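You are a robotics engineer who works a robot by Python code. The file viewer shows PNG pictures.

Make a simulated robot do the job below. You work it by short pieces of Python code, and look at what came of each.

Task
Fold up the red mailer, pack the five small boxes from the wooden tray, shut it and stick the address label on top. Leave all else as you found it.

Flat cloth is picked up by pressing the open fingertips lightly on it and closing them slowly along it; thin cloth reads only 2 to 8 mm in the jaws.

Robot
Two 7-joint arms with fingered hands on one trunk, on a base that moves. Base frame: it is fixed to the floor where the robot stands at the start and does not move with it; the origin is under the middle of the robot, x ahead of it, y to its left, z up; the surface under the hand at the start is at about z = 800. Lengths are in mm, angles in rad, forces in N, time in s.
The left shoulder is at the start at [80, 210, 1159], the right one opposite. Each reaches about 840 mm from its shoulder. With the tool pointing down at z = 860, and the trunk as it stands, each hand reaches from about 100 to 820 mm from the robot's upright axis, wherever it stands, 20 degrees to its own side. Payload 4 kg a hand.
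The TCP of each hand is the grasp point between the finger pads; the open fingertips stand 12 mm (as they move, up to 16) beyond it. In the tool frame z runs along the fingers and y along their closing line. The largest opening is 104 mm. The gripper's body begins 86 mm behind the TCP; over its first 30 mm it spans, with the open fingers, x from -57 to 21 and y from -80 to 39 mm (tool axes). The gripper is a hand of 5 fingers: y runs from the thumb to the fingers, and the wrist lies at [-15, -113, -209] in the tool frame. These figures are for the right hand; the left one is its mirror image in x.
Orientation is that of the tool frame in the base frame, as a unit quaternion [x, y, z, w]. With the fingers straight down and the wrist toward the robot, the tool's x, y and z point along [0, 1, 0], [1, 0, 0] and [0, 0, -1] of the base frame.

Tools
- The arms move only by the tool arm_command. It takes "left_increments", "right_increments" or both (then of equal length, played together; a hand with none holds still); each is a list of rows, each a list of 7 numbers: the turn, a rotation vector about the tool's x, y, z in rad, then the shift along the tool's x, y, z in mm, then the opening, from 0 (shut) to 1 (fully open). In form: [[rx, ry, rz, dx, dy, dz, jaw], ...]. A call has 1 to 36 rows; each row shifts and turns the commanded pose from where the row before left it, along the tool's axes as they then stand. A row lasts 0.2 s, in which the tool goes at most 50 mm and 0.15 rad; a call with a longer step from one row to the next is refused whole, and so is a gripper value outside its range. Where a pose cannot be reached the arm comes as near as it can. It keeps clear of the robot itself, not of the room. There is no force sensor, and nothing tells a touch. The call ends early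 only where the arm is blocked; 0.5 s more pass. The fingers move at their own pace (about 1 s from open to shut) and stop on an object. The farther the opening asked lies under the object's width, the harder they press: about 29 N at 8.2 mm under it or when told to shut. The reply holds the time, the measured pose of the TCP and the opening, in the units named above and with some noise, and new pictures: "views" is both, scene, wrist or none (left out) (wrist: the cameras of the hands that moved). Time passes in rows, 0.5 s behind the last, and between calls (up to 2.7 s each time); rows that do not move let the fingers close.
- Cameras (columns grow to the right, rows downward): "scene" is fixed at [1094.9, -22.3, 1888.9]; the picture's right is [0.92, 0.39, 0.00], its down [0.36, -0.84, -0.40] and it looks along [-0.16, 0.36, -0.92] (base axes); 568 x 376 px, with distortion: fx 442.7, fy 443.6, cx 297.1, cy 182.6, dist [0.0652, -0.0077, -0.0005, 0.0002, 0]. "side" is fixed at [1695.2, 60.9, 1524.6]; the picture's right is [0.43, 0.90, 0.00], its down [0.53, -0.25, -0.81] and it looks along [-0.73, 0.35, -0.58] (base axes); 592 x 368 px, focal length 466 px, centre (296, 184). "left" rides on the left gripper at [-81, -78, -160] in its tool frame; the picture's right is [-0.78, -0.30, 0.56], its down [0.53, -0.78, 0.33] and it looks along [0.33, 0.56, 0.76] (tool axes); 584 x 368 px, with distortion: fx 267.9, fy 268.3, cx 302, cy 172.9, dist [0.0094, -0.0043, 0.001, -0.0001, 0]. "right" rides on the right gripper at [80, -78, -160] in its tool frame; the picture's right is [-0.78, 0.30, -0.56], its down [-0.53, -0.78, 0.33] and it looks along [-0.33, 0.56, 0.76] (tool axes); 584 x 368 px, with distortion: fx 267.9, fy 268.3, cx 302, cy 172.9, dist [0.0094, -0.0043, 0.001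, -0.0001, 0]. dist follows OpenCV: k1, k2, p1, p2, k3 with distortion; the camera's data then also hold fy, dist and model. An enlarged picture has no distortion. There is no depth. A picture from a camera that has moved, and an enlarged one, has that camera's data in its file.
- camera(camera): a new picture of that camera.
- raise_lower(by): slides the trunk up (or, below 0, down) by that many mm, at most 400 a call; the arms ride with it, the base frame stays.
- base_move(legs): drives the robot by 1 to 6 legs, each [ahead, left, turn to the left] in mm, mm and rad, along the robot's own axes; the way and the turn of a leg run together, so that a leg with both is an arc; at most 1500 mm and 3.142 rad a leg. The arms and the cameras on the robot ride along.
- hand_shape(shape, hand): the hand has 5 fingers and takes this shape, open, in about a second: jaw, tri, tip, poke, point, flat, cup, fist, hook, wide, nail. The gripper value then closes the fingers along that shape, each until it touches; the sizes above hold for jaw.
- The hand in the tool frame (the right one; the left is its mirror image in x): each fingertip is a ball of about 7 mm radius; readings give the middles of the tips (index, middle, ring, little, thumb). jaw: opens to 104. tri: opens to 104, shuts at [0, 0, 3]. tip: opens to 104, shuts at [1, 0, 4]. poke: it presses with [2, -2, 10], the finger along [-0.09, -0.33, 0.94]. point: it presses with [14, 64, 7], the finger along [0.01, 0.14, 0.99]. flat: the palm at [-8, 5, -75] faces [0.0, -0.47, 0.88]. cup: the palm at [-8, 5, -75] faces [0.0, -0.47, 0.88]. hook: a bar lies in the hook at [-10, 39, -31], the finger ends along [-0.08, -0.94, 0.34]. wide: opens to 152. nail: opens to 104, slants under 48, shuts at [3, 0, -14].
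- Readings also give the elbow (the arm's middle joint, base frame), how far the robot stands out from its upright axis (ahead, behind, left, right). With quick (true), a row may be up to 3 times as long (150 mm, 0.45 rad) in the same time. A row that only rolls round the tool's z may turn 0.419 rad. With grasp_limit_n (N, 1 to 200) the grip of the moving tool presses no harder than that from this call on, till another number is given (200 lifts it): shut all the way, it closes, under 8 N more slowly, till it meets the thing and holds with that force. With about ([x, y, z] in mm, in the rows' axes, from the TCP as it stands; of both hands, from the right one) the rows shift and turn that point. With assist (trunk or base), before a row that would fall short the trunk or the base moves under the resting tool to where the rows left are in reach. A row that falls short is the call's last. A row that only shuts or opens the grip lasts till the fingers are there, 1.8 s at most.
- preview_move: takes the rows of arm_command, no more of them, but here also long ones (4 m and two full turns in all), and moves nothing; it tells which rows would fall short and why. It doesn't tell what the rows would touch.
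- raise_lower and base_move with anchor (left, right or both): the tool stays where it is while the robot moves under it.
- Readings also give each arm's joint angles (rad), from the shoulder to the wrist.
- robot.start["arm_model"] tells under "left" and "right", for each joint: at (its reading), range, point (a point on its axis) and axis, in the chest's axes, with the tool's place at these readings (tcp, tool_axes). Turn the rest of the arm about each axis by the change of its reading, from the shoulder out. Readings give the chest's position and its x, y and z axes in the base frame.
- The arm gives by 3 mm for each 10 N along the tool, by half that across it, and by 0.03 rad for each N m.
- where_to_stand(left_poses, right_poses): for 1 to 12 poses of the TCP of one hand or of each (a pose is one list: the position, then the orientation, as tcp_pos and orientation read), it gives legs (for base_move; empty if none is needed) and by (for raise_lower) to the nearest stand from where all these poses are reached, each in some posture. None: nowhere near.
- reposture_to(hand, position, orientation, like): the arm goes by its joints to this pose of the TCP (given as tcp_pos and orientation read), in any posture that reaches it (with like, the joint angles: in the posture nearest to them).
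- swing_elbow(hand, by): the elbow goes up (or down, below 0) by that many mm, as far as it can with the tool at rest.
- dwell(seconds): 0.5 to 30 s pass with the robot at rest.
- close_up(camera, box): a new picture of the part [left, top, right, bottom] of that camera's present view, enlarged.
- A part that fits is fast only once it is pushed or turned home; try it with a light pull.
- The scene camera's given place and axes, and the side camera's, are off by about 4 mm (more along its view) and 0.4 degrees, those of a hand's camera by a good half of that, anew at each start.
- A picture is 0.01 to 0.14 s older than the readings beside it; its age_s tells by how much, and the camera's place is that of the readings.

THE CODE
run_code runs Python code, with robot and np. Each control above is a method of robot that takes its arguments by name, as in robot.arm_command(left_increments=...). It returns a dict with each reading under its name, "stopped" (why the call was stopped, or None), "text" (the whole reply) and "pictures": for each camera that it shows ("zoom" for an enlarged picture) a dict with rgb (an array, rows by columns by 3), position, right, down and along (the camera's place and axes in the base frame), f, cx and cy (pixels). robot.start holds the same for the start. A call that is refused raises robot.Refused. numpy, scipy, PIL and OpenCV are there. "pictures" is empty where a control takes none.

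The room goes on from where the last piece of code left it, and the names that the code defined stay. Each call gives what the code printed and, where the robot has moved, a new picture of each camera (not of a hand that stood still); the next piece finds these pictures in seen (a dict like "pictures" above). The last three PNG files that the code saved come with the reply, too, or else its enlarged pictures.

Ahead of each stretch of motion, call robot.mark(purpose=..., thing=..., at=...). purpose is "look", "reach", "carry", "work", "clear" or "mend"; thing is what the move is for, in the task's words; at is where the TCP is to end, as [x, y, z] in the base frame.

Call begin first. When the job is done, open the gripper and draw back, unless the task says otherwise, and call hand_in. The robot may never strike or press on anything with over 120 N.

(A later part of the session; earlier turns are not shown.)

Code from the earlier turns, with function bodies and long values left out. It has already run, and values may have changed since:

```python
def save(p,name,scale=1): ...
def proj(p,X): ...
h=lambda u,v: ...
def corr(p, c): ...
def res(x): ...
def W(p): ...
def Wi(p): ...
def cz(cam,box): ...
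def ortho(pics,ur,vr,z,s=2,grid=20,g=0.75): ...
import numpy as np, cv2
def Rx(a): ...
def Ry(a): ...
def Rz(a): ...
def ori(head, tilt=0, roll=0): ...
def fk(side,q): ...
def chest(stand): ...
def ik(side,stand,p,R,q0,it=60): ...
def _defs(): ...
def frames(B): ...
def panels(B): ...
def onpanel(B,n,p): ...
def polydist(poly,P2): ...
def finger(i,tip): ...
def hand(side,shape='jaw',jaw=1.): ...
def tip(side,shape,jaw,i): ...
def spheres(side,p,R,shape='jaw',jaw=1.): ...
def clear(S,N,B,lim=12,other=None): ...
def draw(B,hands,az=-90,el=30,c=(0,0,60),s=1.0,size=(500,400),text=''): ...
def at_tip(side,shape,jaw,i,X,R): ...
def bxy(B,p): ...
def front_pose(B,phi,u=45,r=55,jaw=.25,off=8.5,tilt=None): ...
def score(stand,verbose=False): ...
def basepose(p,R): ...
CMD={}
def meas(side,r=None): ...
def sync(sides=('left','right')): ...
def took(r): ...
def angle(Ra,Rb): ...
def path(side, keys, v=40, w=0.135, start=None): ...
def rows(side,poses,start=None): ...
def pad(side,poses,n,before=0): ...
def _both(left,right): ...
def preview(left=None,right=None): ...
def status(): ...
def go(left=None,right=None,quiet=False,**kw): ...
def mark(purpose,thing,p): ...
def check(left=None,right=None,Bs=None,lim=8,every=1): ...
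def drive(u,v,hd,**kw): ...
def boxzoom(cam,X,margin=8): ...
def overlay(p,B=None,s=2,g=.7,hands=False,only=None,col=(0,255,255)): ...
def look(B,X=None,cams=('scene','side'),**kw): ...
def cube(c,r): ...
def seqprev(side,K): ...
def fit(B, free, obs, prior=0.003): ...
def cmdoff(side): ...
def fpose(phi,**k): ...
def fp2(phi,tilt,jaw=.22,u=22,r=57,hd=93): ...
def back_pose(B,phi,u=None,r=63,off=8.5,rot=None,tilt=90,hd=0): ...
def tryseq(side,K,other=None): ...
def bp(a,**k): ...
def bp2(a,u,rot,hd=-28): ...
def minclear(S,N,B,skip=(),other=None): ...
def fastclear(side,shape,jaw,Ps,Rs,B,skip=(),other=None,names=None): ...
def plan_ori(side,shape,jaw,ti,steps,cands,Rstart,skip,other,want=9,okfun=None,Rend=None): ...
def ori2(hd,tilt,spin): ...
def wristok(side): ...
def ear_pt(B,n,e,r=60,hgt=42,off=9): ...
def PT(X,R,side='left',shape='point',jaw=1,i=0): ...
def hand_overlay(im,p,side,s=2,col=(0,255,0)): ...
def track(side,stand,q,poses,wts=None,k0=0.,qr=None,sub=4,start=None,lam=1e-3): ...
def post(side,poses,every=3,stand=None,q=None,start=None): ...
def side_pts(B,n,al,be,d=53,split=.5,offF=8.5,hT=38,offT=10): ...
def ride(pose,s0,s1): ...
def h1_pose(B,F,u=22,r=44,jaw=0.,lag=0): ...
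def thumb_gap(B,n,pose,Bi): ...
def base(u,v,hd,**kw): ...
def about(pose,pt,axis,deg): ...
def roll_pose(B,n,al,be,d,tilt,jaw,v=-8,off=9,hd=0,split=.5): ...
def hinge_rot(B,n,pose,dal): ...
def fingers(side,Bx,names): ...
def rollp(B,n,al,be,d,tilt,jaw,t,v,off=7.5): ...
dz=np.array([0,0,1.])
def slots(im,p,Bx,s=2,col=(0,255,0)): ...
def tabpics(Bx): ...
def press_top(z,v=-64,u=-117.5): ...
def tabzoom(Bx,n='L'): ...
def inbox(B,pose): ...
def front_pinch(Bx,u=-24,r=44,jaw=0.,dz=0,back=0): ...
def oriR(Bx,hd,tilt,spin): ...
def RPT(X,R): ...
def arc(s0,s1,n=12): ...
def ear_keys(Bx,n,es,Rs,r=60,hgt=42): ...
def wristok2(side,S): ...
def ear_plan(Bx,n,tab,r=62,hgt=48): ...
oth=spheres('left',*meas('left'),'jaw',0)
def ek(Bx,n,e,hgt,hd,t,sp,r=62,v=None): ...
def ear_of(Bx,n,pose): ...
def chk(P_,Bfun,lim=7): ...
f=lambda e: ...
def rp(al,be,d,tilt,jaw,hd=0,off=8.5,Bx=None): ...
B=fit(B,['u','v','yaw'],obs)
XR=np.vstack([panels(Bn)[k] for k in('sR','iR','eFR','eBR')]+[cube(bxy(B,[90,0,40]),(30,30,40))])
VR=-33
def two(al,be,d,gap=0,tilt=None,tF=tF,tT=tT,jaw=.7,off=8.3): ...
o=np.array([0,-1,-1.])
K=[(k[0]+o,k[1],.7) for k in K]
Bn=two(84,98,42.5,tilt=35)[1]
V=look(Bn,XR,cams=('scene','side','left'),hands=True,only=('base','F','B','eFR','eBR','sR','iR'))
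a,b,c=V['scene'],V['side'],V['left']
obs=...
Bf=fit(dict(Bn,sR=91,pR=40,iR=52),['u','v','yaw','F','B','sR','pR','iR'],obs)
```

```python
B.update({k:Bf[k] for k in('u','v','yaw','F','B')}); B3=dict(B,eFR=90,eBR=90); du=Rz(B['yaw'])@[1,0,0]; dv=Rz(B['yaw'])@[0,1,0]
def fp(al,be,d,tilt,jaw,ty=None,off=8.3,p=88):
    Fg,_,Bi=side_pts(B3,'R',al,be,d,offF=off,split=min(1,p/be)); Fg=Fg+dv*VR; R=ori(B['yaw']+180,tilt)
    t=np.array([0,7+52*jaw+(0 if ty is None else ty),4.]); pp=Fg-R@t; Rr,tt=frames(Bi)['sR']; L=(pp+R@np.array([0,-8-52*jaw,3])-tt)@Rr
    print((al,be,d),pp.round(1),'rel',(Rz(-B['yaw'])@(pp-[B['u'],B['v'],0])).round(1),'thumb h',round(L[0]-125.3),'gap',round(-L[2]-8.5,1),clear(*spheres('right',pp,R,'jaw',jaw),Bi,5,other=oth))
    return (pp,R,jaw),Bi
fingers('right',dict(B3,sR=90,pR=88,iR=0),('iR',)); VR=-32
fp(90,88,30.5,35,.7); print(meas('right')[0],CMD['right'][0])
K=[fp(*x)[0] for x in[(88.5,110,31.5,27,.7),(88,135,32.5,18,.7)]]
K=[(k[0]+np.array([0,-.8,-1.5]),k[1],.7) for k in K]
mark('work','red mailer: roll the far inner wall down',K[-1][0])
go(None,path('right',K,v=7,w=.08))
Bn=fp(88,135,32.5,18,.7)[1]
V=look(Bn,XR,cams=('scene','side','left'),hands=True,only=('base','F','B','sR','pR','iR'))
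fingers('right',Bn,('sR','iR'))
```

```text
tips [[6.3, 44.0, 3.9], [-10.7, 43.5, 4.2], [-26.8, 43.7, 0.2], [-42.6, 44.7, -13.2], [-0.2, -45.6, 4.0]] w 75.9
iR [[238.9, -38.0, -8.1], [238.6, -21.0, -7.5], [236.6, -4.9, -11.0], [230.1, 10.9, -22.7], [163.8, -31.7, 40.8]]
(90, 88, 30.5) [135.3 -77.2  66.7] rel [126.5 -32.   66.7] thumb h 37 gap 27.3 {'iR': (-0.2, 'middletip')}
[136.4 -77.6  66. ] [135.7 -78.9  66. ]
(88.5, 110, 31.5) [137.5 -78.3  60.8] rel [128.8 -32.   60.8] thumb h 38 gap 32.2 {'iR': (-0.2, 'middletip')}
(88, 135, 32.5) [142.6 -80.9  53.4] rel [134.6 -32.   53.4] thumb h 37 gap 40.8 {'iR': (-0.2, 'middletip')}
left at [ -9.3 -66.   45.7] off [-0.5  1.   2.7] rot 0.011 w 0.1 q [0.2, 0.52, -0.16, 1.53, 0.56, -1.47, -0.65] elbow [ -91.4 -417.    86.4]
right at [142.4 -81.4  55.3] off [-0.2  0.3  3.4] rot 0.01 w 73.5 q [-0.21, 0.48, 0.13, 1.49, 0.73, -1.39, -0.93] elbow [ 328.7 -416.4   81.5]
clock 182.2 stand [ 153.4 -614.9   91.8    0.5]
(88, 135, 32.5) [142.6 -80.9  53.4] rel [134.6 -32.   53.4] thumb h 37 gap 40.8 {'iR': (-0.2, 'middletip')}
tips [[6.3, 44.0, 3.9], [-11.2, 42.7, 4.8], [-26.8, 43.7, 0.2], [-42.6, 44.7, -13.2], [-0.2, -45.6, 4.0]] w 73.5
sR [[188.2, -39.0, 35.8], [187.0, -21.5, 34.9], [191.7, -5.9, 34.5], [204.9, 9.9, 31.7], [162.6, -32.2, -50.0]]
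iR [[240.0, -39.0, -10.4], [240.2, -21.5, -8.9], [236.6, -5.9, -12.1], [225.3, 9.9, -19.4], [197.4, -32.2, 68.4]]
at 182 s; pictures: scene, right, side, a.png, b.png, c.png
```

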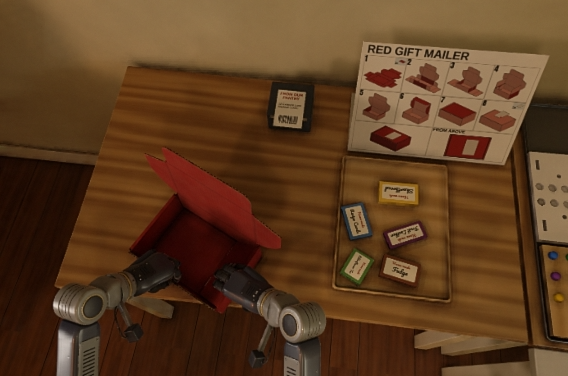

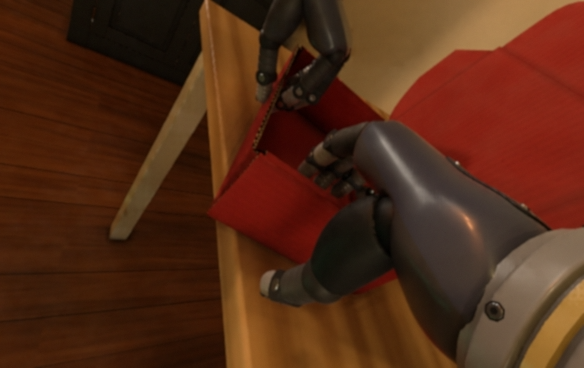

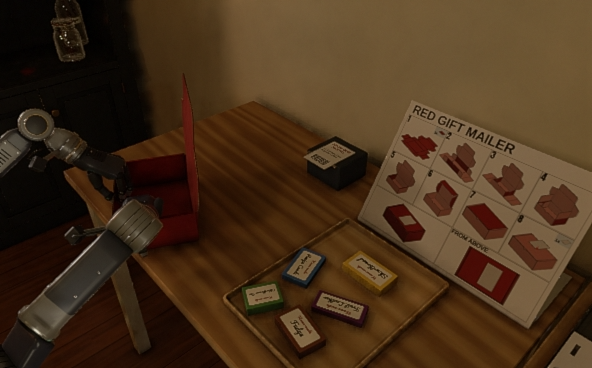

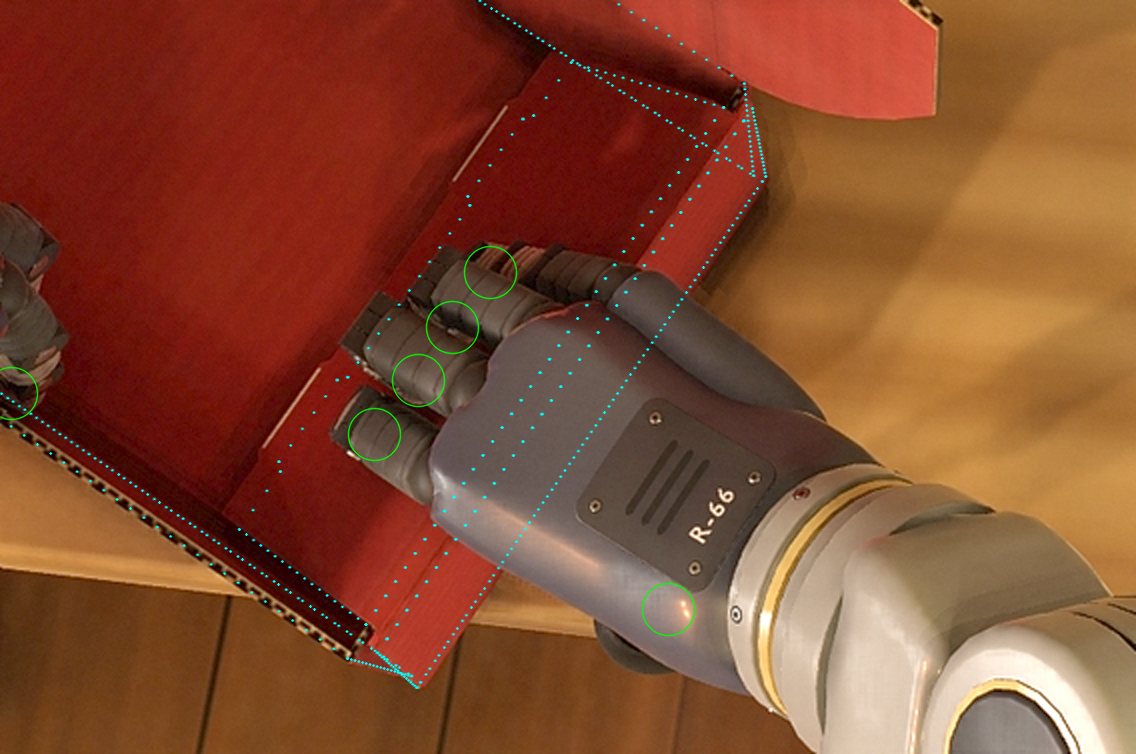

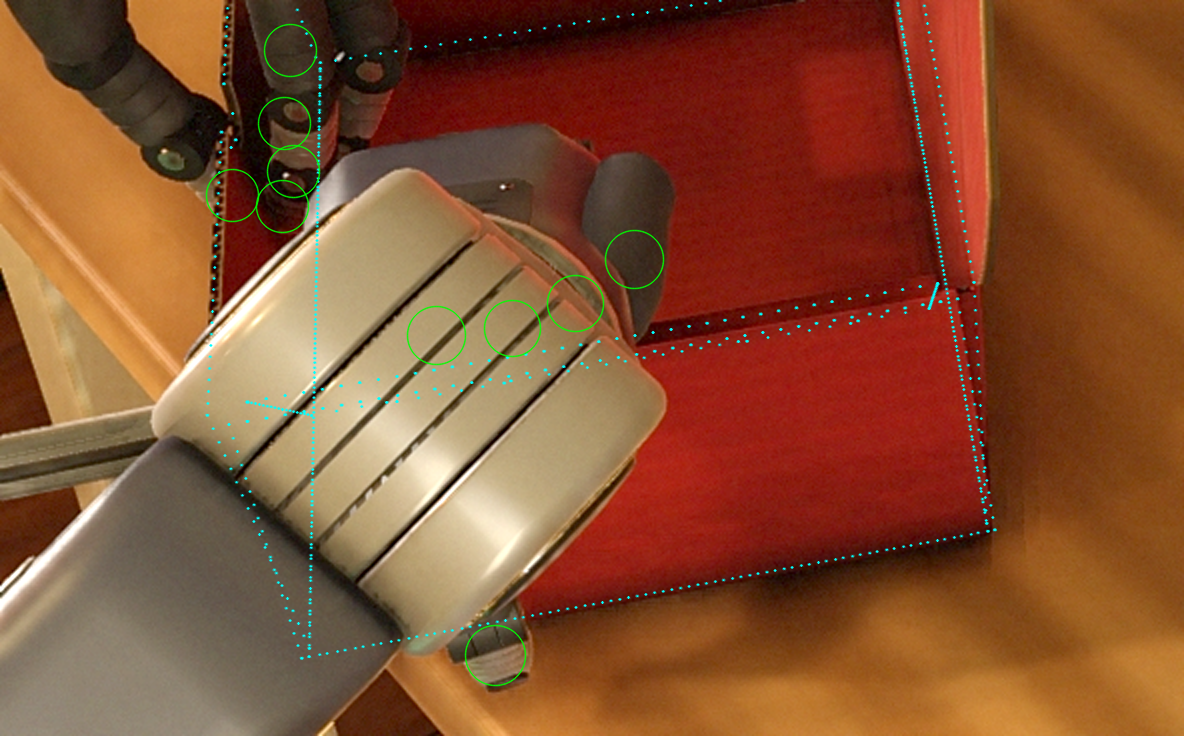

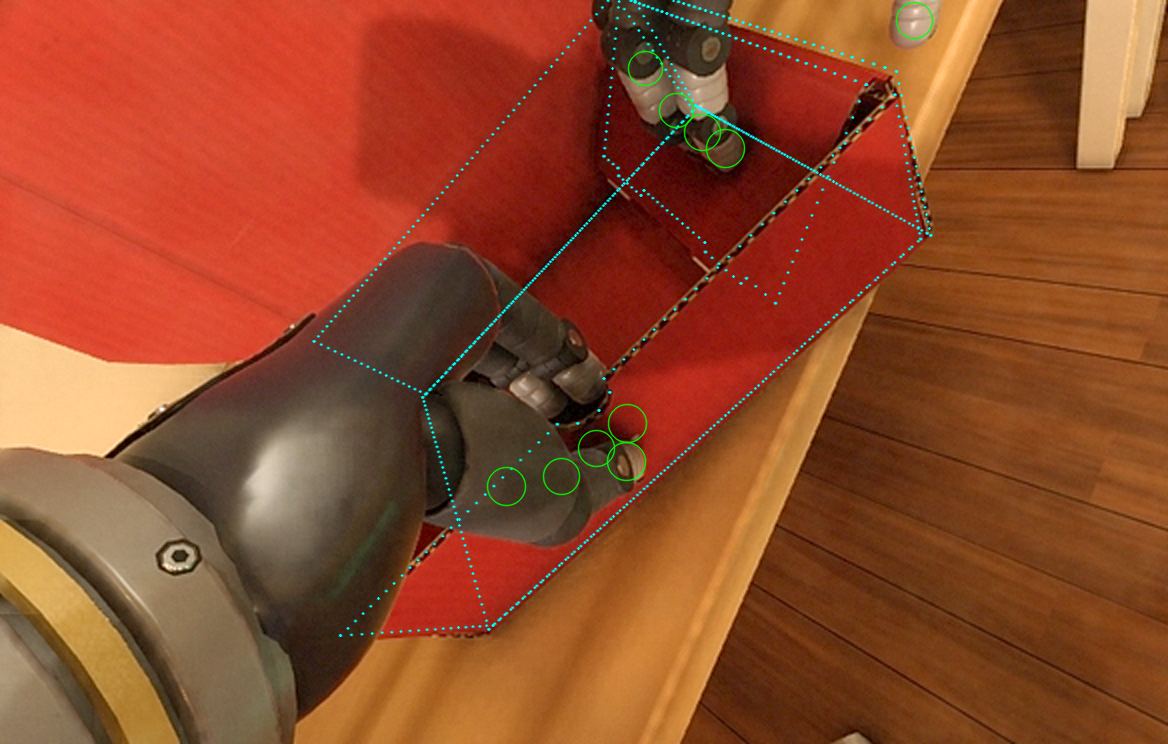

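```python
K=[fp(*x,ty=2.5)[0] for x in[(89.5,140,38,13,.62),(90,152,45,8,.48),(90,162,49,4,.34),(90,170,50,2,.21),(90,178,50,0,.1)]]
K=[(k[0]+np.array([0,-.5,-.5]),k[1],k[2]) for k in K]
PR=path('right',K,v=5,w=.07); q=(PR[-1][0]-du*1.5,PR[-1][1],0.)
PR+= [q,q]
print(len(PR),[round(k[2],2) for k in PR])
mark('work','red mailer: press the far inner wall out against the ears',q[0])
go(None,PR,grasp_limit_n=40)
Bn=dict(B3,sR=90,pR=90,iR=90)
V=look(Bn,XR,cams=('scene','right','left'),hands=True,only=('base','F','B','sR','pR','iR'))
fingers('right',Bn,('sR','iR'))
```

```text
(89.5, 140, 38) [138.6 -78.8  50. ] rel [130.1 -32.   50. ] thumb h 37 gap 34.5 {'iR': (-2.4, 'middletip')}
(90, 152, 45) [134.1 -76.6  42.3] rel [125.  -32.   42.3] thumb h 33 gap 23.5 {'iR': (-2.7, 'middletip')}
(90, 162, 49) [132.4 -75.8  37. ] rel [123.2 -32.   37. ] thumb h 31 gap 14.8 {'iR': (-2.6, 'middletip')}
(90, 170, 50) [131.8 -75.5  34.4] rel [122.5 -32.   34.4] thumb h 29 gap 7.5 {'iR': (-2.7, 'middletip')}
(90, 178, 50) [132.7 -75.9  33.2] rel [123.5 -32.   33.2] thumb h 29 gap 2.9 {'eFR': (2.5, 'indextip'), 'sR': (2.9, 'thumbtip'), 'iR': (-2.7, 'middletip')}
8 [0.64, 0.58, 0.52, 0.43, 0.3, 0.1, 0.0, 0.0]
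left at [ -8.2 -65.2  47. ] off [0.5 1.7 4. ] rot 0.007 w 0.1 q [0.2, 0.52, -0.16, 1.53, 0.56, -1.48, -0.64] elbow [ -94.9 -415.1   87.3]
right at [130.4 -76.3  33.4] off [-0.9 -0.6  0.7] rot 0.004 w 34.2 q [-0.26, 0.65, 0.01, 1.32, 0.46, -1.51, -0.75] elbow [ 312.  -374.6  108.5]
clock 184.4 stand [ 153.4 -614.9   91.8    0.5]
tips [[5.9, 23.3, 3.4], [-11.0, 23.4, 3.3], [-27.1, 34.3, 0.2], [-43.3, 23.3, -12.1], [1.1, -19.0, 1.7]] w 34.2
sR [[153.9, -39.3, 27.0], [153.9, -22.4, 27.1], [157.0, -6.3, 38.0], [169.2, 10.0, 26.9], [155.5, -34.5, -15.3]]
iR [[257.6, -39.3, -20.5], [257.6, -22.4, -20.6], [254.5, -6.3, -31.5], [242.3, 10.0, -20.4], [256.0, -34.5, 21.8]]
at 185 s; pictures: scene, right, side, a.png, b.png, c.png
```

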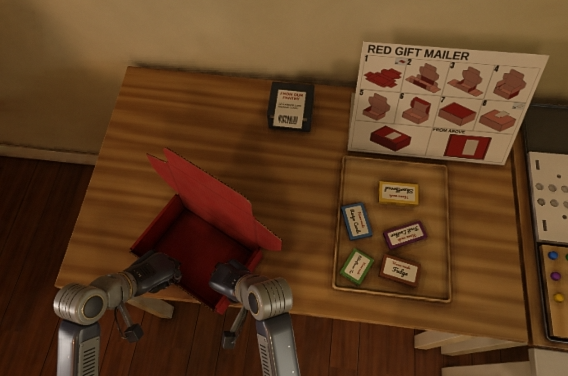

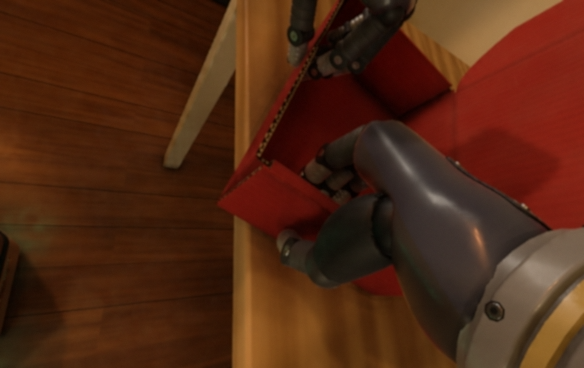

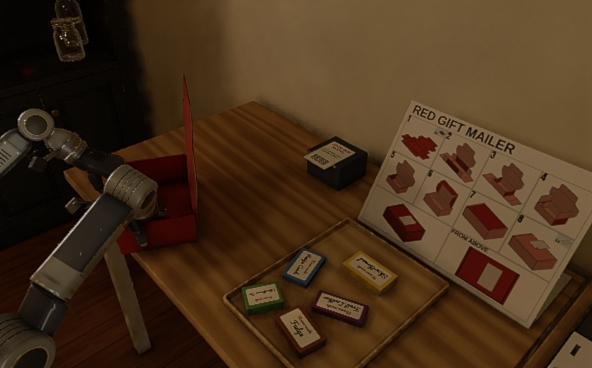

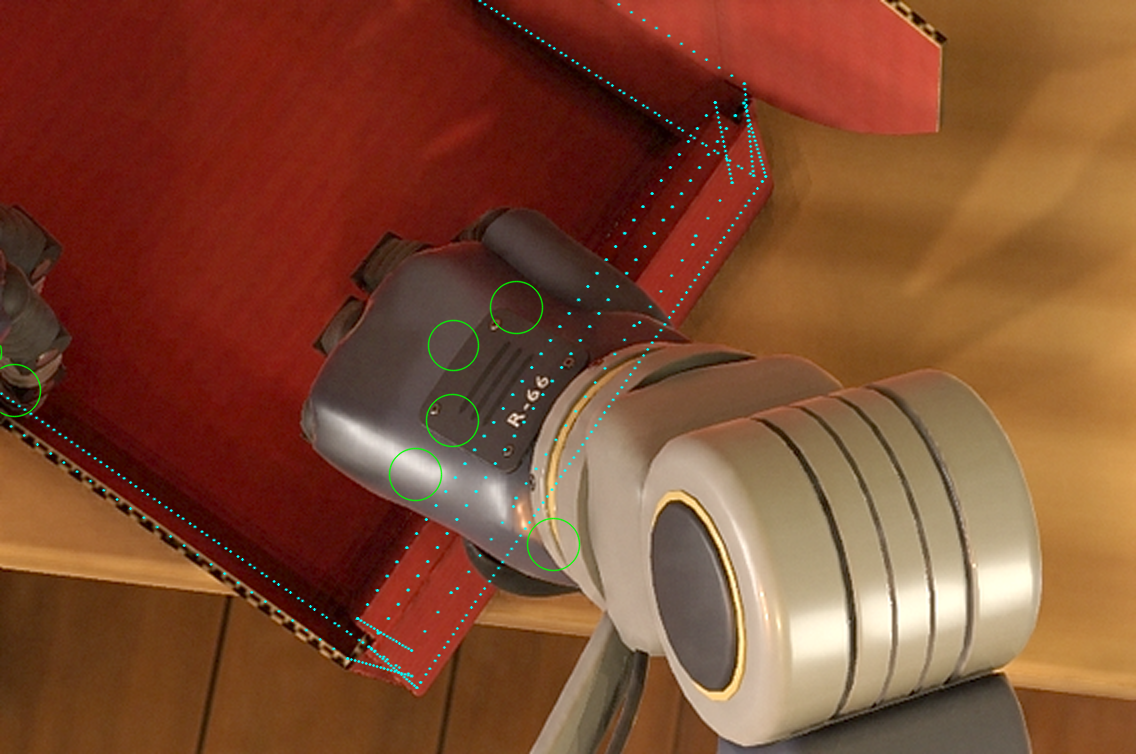

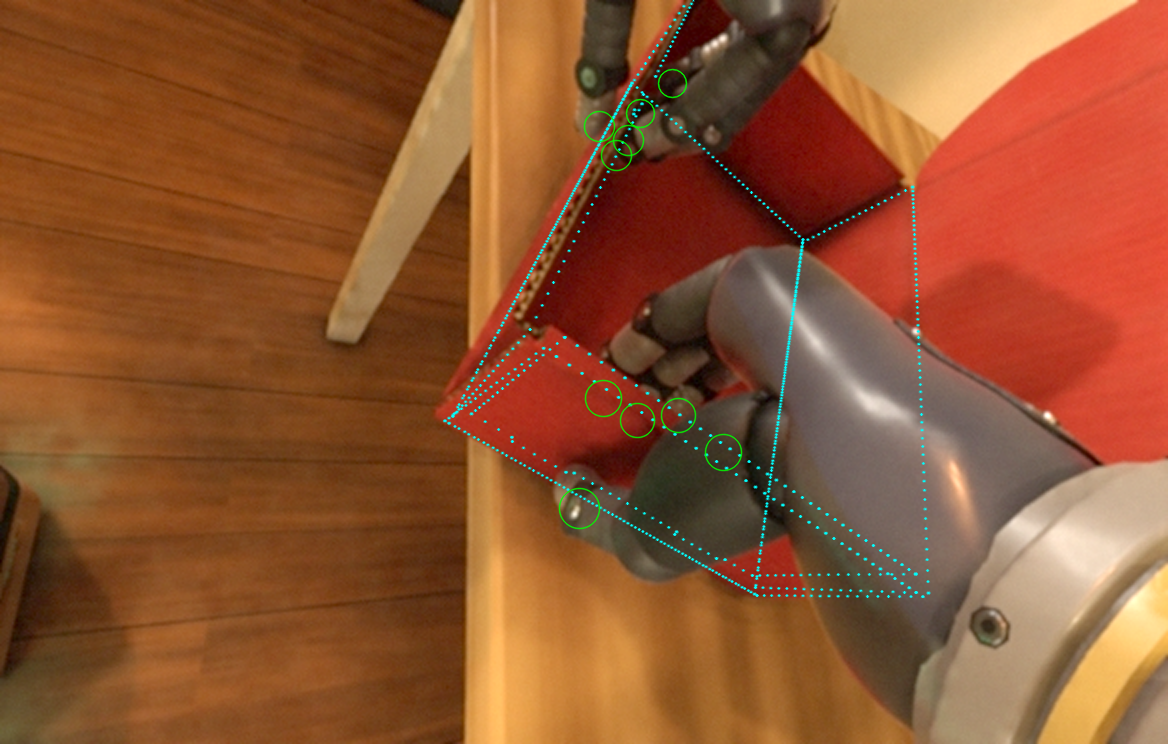

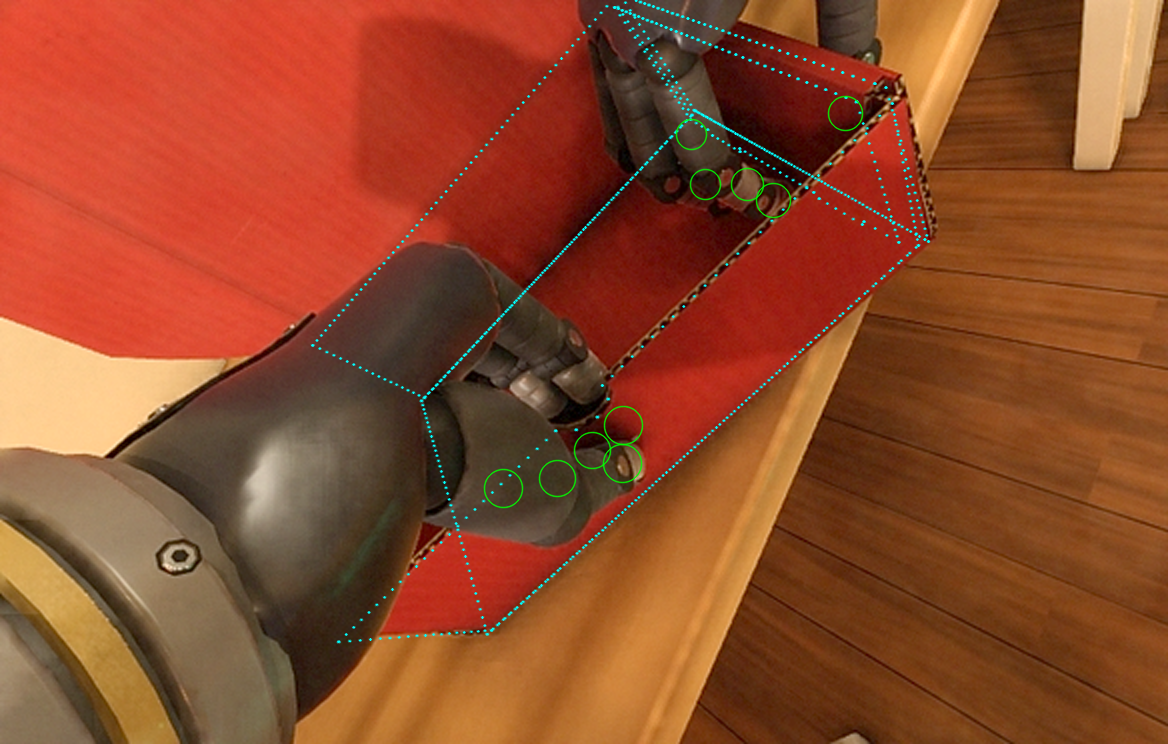

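```python
pa=boxzoom('scene',cube(bxy(B,[112,60,40]),(25,28,40)),margin=2)
pc=cz('left',[330,5,480,100]); pd=cz('left',[300,40,420,116])
save(overlay(pa,Bn,g=.45,only=('base','B','sR','iR')),'a.png'); save(overlay(pc,None,g=.45),'b.png'); save(overlay(cz('right',[200,140,380,253]),None,g=.55,hands=True),'c.png')
```

```text
at 185 s; pictures: a.png, b.png, c.png
```

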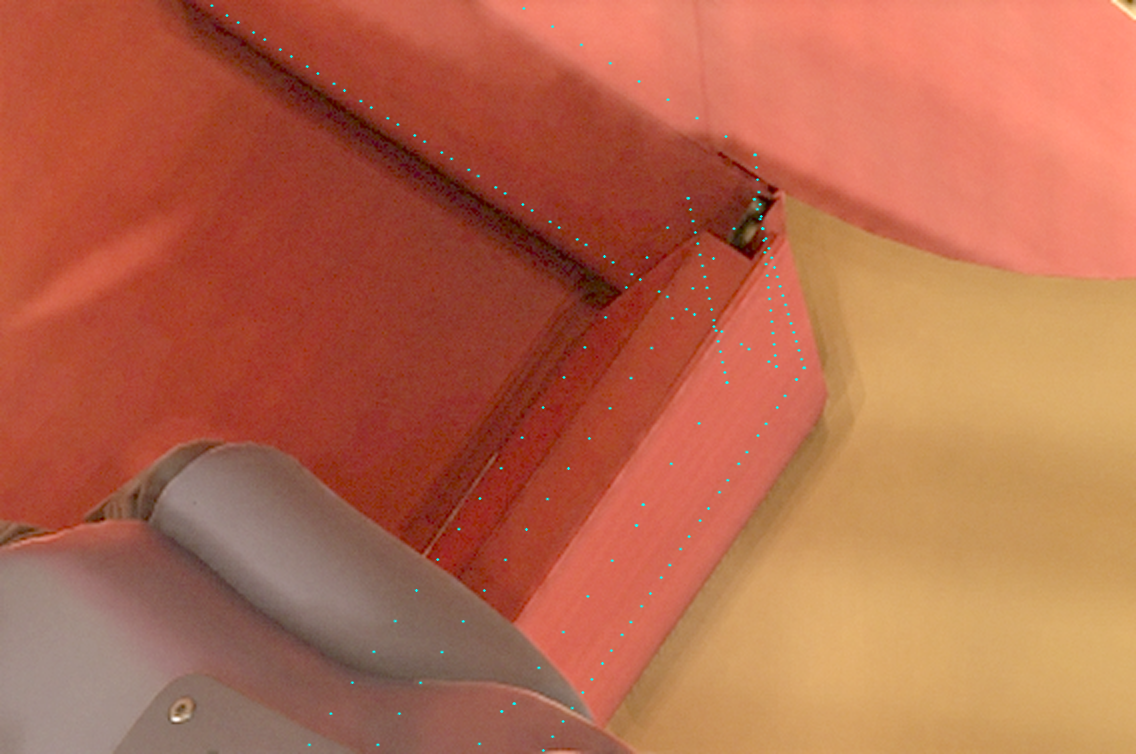

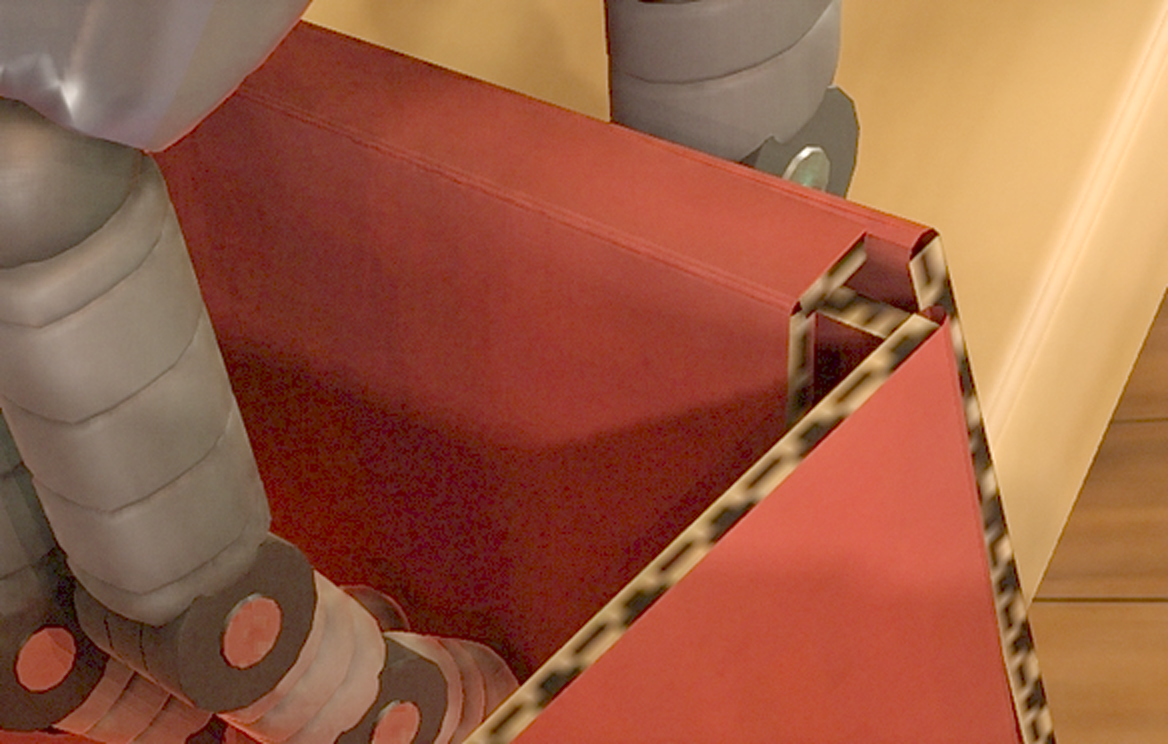

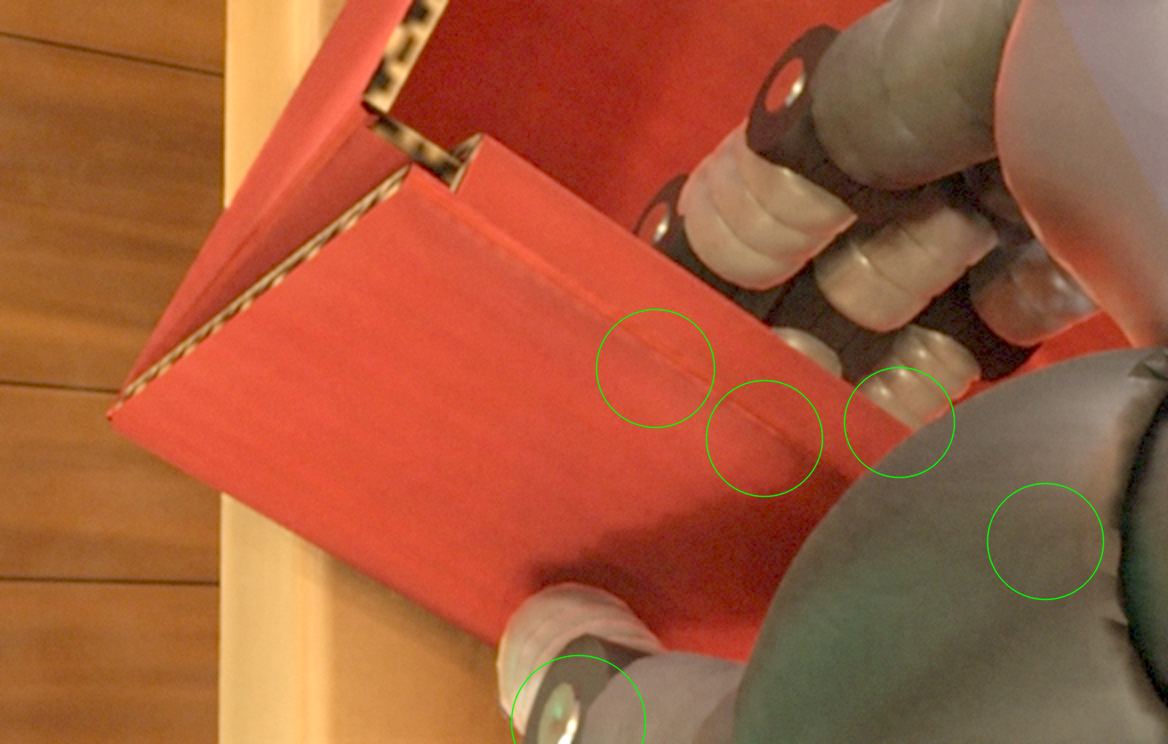

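```python
p,R,_=CMD['right']
K=[(p+du*4+dz*.5,R,.36),(p+du*9+dz*1,R,.36),(p+du*9+dz*1.5,R,.27),(p+du*8.5+dz*2,R,.18),(p+du*8+dz*2,R,.09),(p+du*7.5+dz*2,R,0.),(p+du*7+dz*2,R,0.)]
mark('work','red mailer: press the far inner wall out against the ears',K[-1][0])
go(None,K)
fingers('right',Bn,('sR','iR'))
pa=boxzoom('scene',cube(bxy(B,[112,60,40]),(25,28,40)),margin=2)
pc=cz('left',[300,5,480,118])
save(overlay(pa,Bn,g=.45,only=('base','B','sR','iR')),'a.png'); save(overlay(pc,None,g=.4),'b.png'); save(overlay(cz('right',[200,140,380,253]),None,g=.55,hands=True),'c.png')
```

```text
left at [-10.  -65.4  45.4] off [-1.2  1.5  2.4] rot 0.01 w 0.1 q [0.2, 0.52, -0.16, 1.53, 0.56, -1.48, -0.65] elbow [ -94.9 -415.1   87.3]
right at [137.9 -79.1  33.2] off [ 0.3 -0.2 -1.5] rot 0.004 w 15.7 q [-0.25, 0.63, 0.02, 1.35, 0.46, -1.52, -0.76] elbow [ 316.  -377.4  102.5]
clock 187.2 stand [ 153.4 -614.9   91.8   -0.9]
tips [[7.3, 14.3, 2.9], [-10.8, 15.1, 3.0], [-27.0, 14.9, -1.0], [-42.4, 15.4, -12.3], [1.3, -2.3, -1.6]] w 15.7
sR [[154.2, -39.8, 10.1], [154.0, -21.7, 10.8], [158.0, -5.5, 10.6], [169.2, 10.0, 11.1], [158.6, -33.8, -6.6]]
iR [[257.3, -39.8, -3.6], [257.5, -21.7, -4.3], [253.5, -5.5, -4.1], [242.3, 10.0, -4.6], [252.9, -33.8, 13.1]]
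at 187 s; pictures: scene, right, side, a.png, b.png, c.png
```

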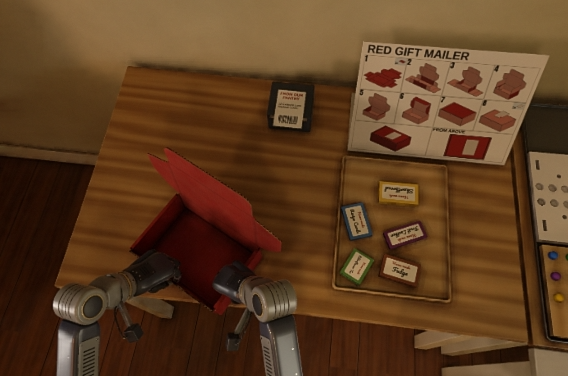

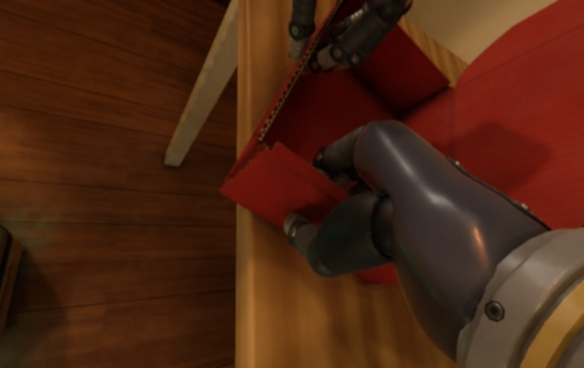

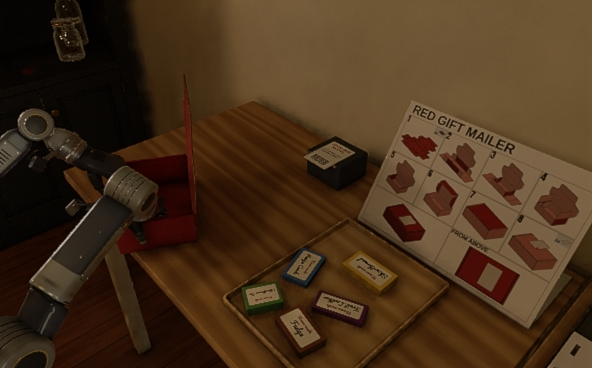

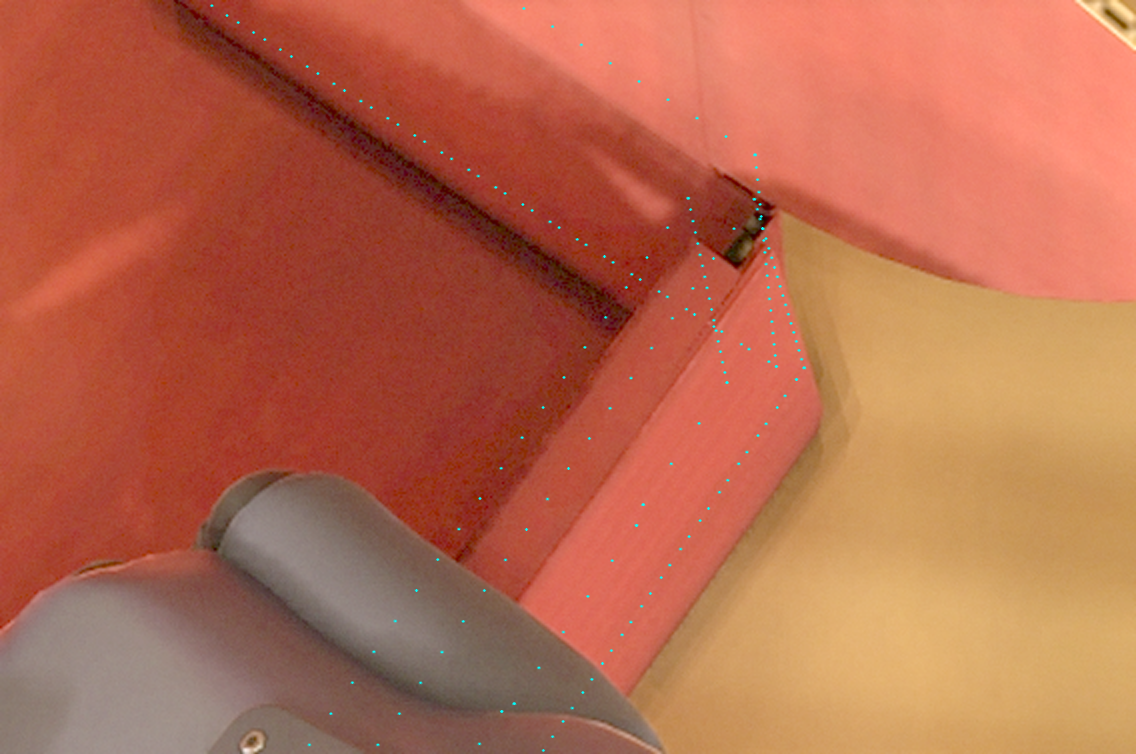

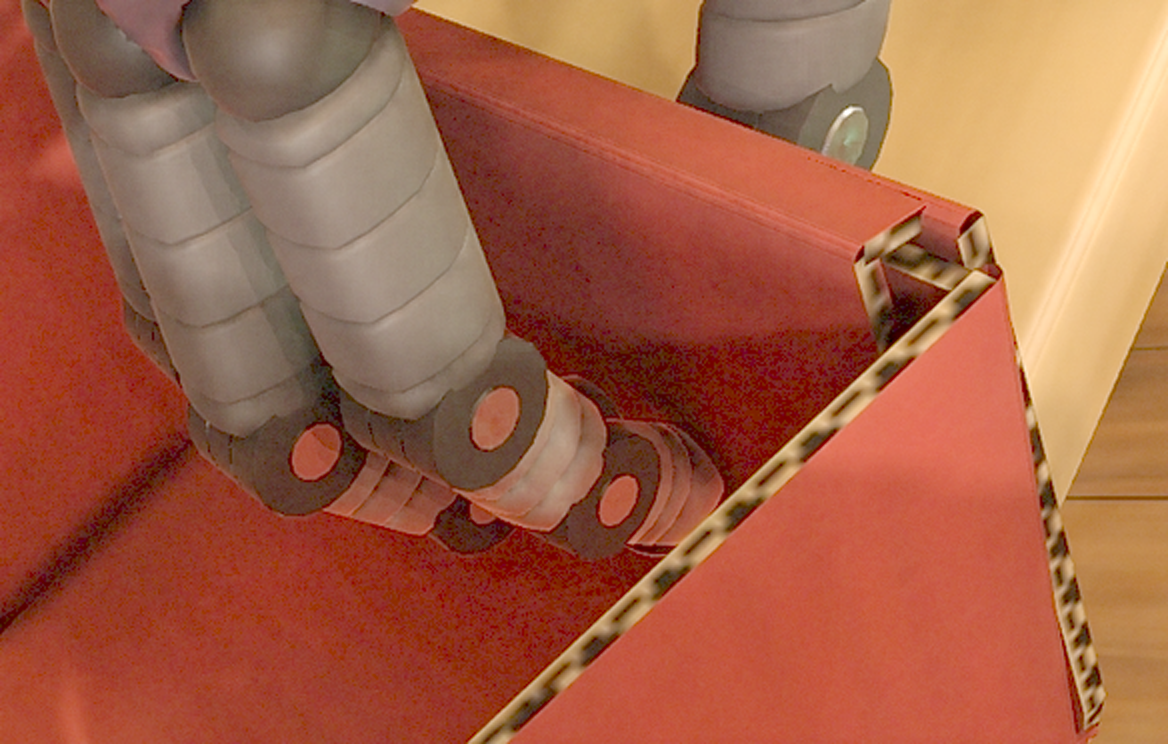

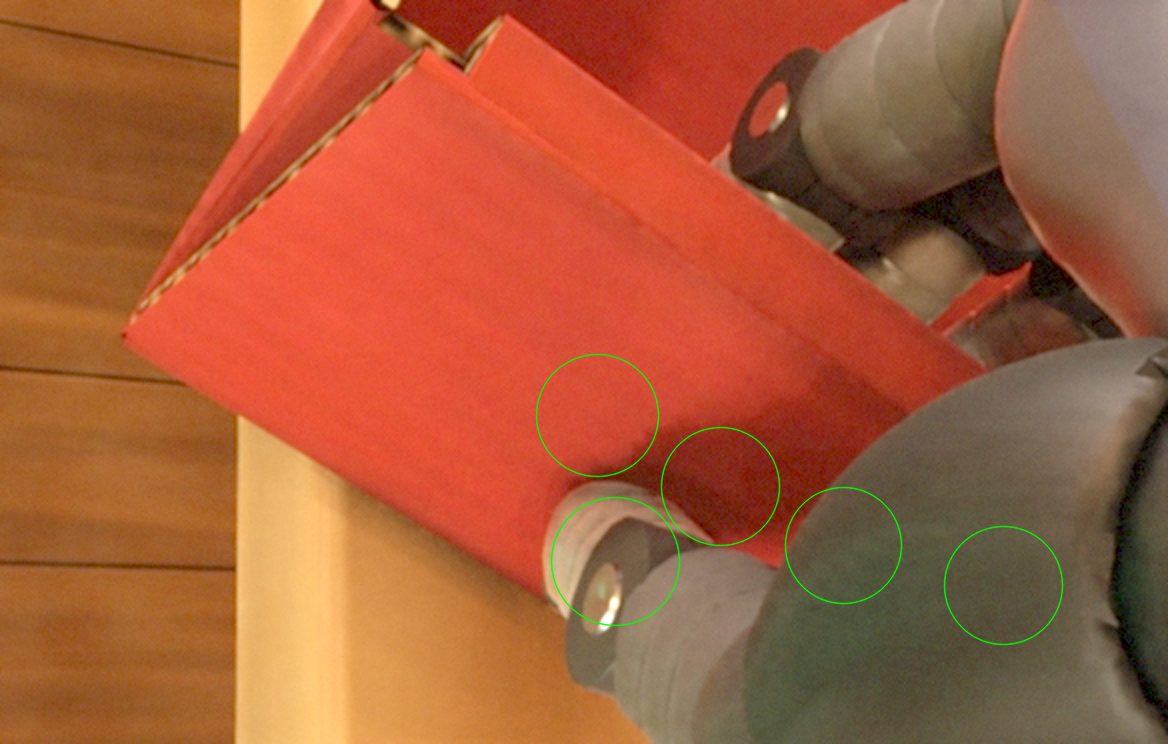

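```python
B=dict(Bn)
Xb=np.vstack([panels(B)[k] for k in('base','F','B','wR','wL')])
V=look(B,Xb,cams=('scene','side'))
```

```text
at 187 s; pictures: a.png, b.png
```

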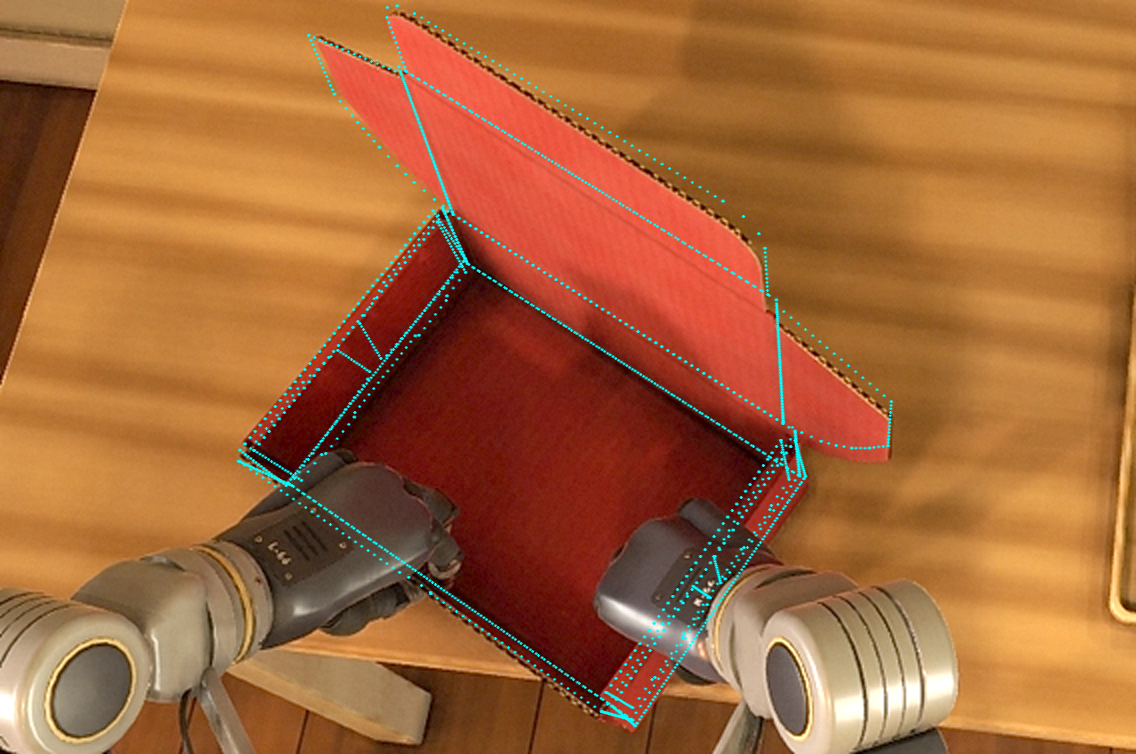

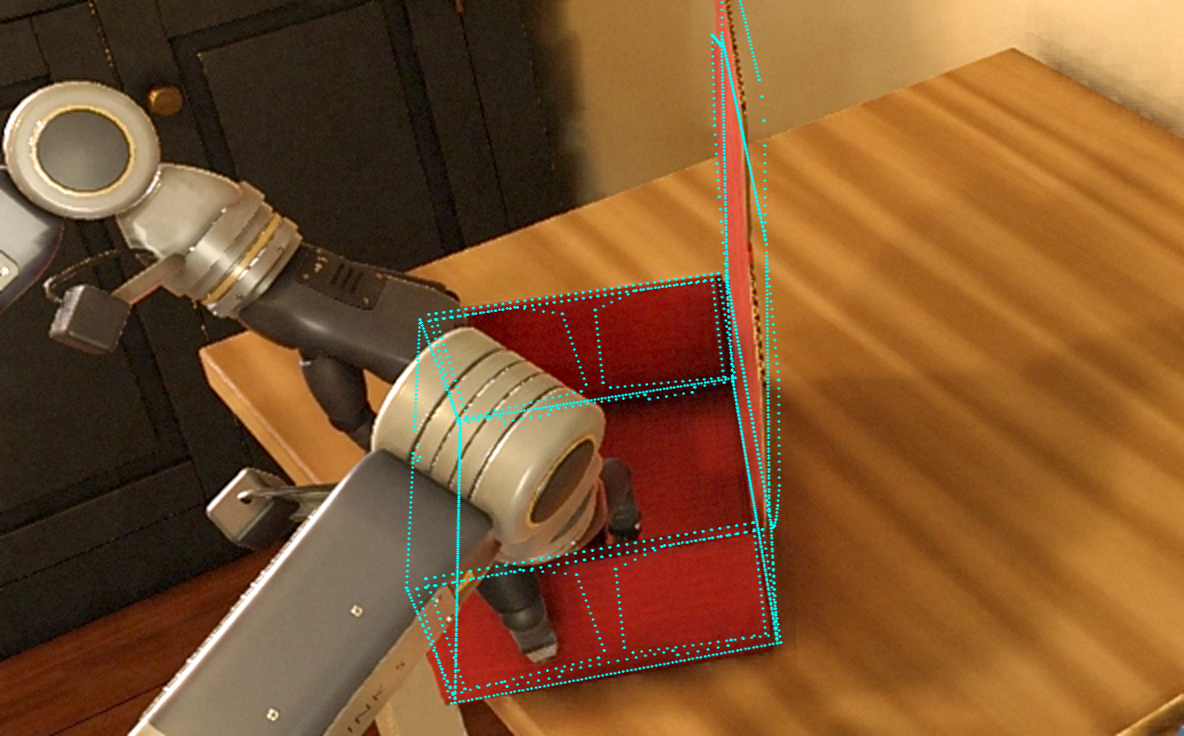

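```python
a,b=V['scene'],V['side']
obs=[(a,'sL',(-202.5,-83,-1.5),(241,446)),(a,'F',(-122.3,-158,0),(243,456)),(a,'sL',(-202.5,83,-1.5),(443,212)),(a,'F',(122.3,-158,0),(595,715)),(a,'sR',(125.3,-83,-1.5),(630,733)),(a,'sR',(125.3,83,-1.5),(808,489)),(b,'sR',(125.3,83,-1.5),(773,648)),(b,'sR',(125.3,-83,-1.5),(446,703)),
(a,'wR',(182,287,0),(889,417)),(a,'wR',(182,228,0),(888,460)),(a,'wL',(-182,287,0),(314,38))]
B=fit(B,['u','v','yaw','lid','B'],obs,prior=.05)
Bt=dict(B,u=110,v=40,yaw=0)
def moved(pose,B0,B1):
    Q=Rz(B1['yaw']-B0['yaw']); return (Q@(pose[0]-[B0['u'],B0['v'],0])+[B1['u'],B1['v'],0],Q@pose[1],pose[2])
pr,Rr_=meas('right'); pl,Rl_=meas('left')
r0=(pr+dz*.5,CMD['right'][1],0.); l0=(pl+dz*1.5,CMD['left'][1],0.)
n=8; fs=(1-np.cos(np.pi*np.arange(1,n+1)/n))/2*.5+np.arange(1,n+1)/n*.5
Bs=[dict(B,**{k:B[k]+(Bt[k]-B[k])*f_ for k in('u','v','yaw')}) for f_ in fs]
PRs=[moved(r0,B,b_) for b_ in Bs]; PLs=[moved((l0[0],Rz(9*f_)@l0[1],0.),B,b_) for b_,f_ in zip(Bs,fs)]
print(PRs[-1][0],PLs[-1][0])
post('right',PRs); post('left',PLs)
for l,r in zip(PLs,PRs): print(clear(*spheres('right',r[0],r[1],'jaw',.1),dict(B,u=-900),10,other=spheres('left',l[0],l[1],'jaw',0)),end='')
preview(PLs,PRs);
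```

```text
{'u': 37.6, 'v': 6.3, 'yaw': -27.8, 'lid': 0.8, 'B': 84.5} res mm [1.1 1.4 3.  1.1 1.3 1.7 1.2 2.1 1.2 0.4 1. ]
[238.5  11.4  33.7] [101.4 -45.6  46.9]
  right 0 [-0.22, 0.66, 0.02, 1.3, 0.48, -1.54, -0.82] elbow [ 320. -367.  109.] wrist [ 257. -105.  243.] err 0.0
  right 3 [-0.1, 0.82, 0.03, 1.03, 0.59, -1.61, -1.14] elbow [ 336. -326.  139.] wrist [306. -46. 243.] err 0.0
  right 6 [-0.0, 1.05, 0.01, 0.62, 0.64, -1.62, -1.47] elbow [ 354. -279.  193.] wrist [345.  17. 243.] err 0.0
  right 7 [0.01, 1.12, 0.0, 0.5, 0.64, -1.61, -1.55] elbow [ 357. -270.  209.] wrist [352.  29. 243.] err 0.0
  left 0 [0.18, 0.52, -0.17, 1.55, 0.52, -1.46, -0.58] elbow [ -88. -416.   89.] wrist [ -92. -160.  246.] err 0.0
  left 3 [0.02, 0.48, -0.22, 1.6, 0.24, -1.35, -0.16] elbow [ -68. -422.   84.] wrist [ -17. -174.  246.] err 0.0
  left 6 [-0.16, 0.53, -0.26, 1.54, -0.06, -1.35, 0.29] elbow [ -46. -409.   90.] wrist [  63. -176.  246.] err 0.0
  left 7 [-0.19, 0.55, -0.27, 1.51, -0.12, -1.36, 0.37] elbow [ -40. -405.   93.] wrist [  79. -175.  246.] err 0.0
{}{}{}{}{}{}{}{}8 rows: every row is in reach
at 187 s; pictures: scene, side
```

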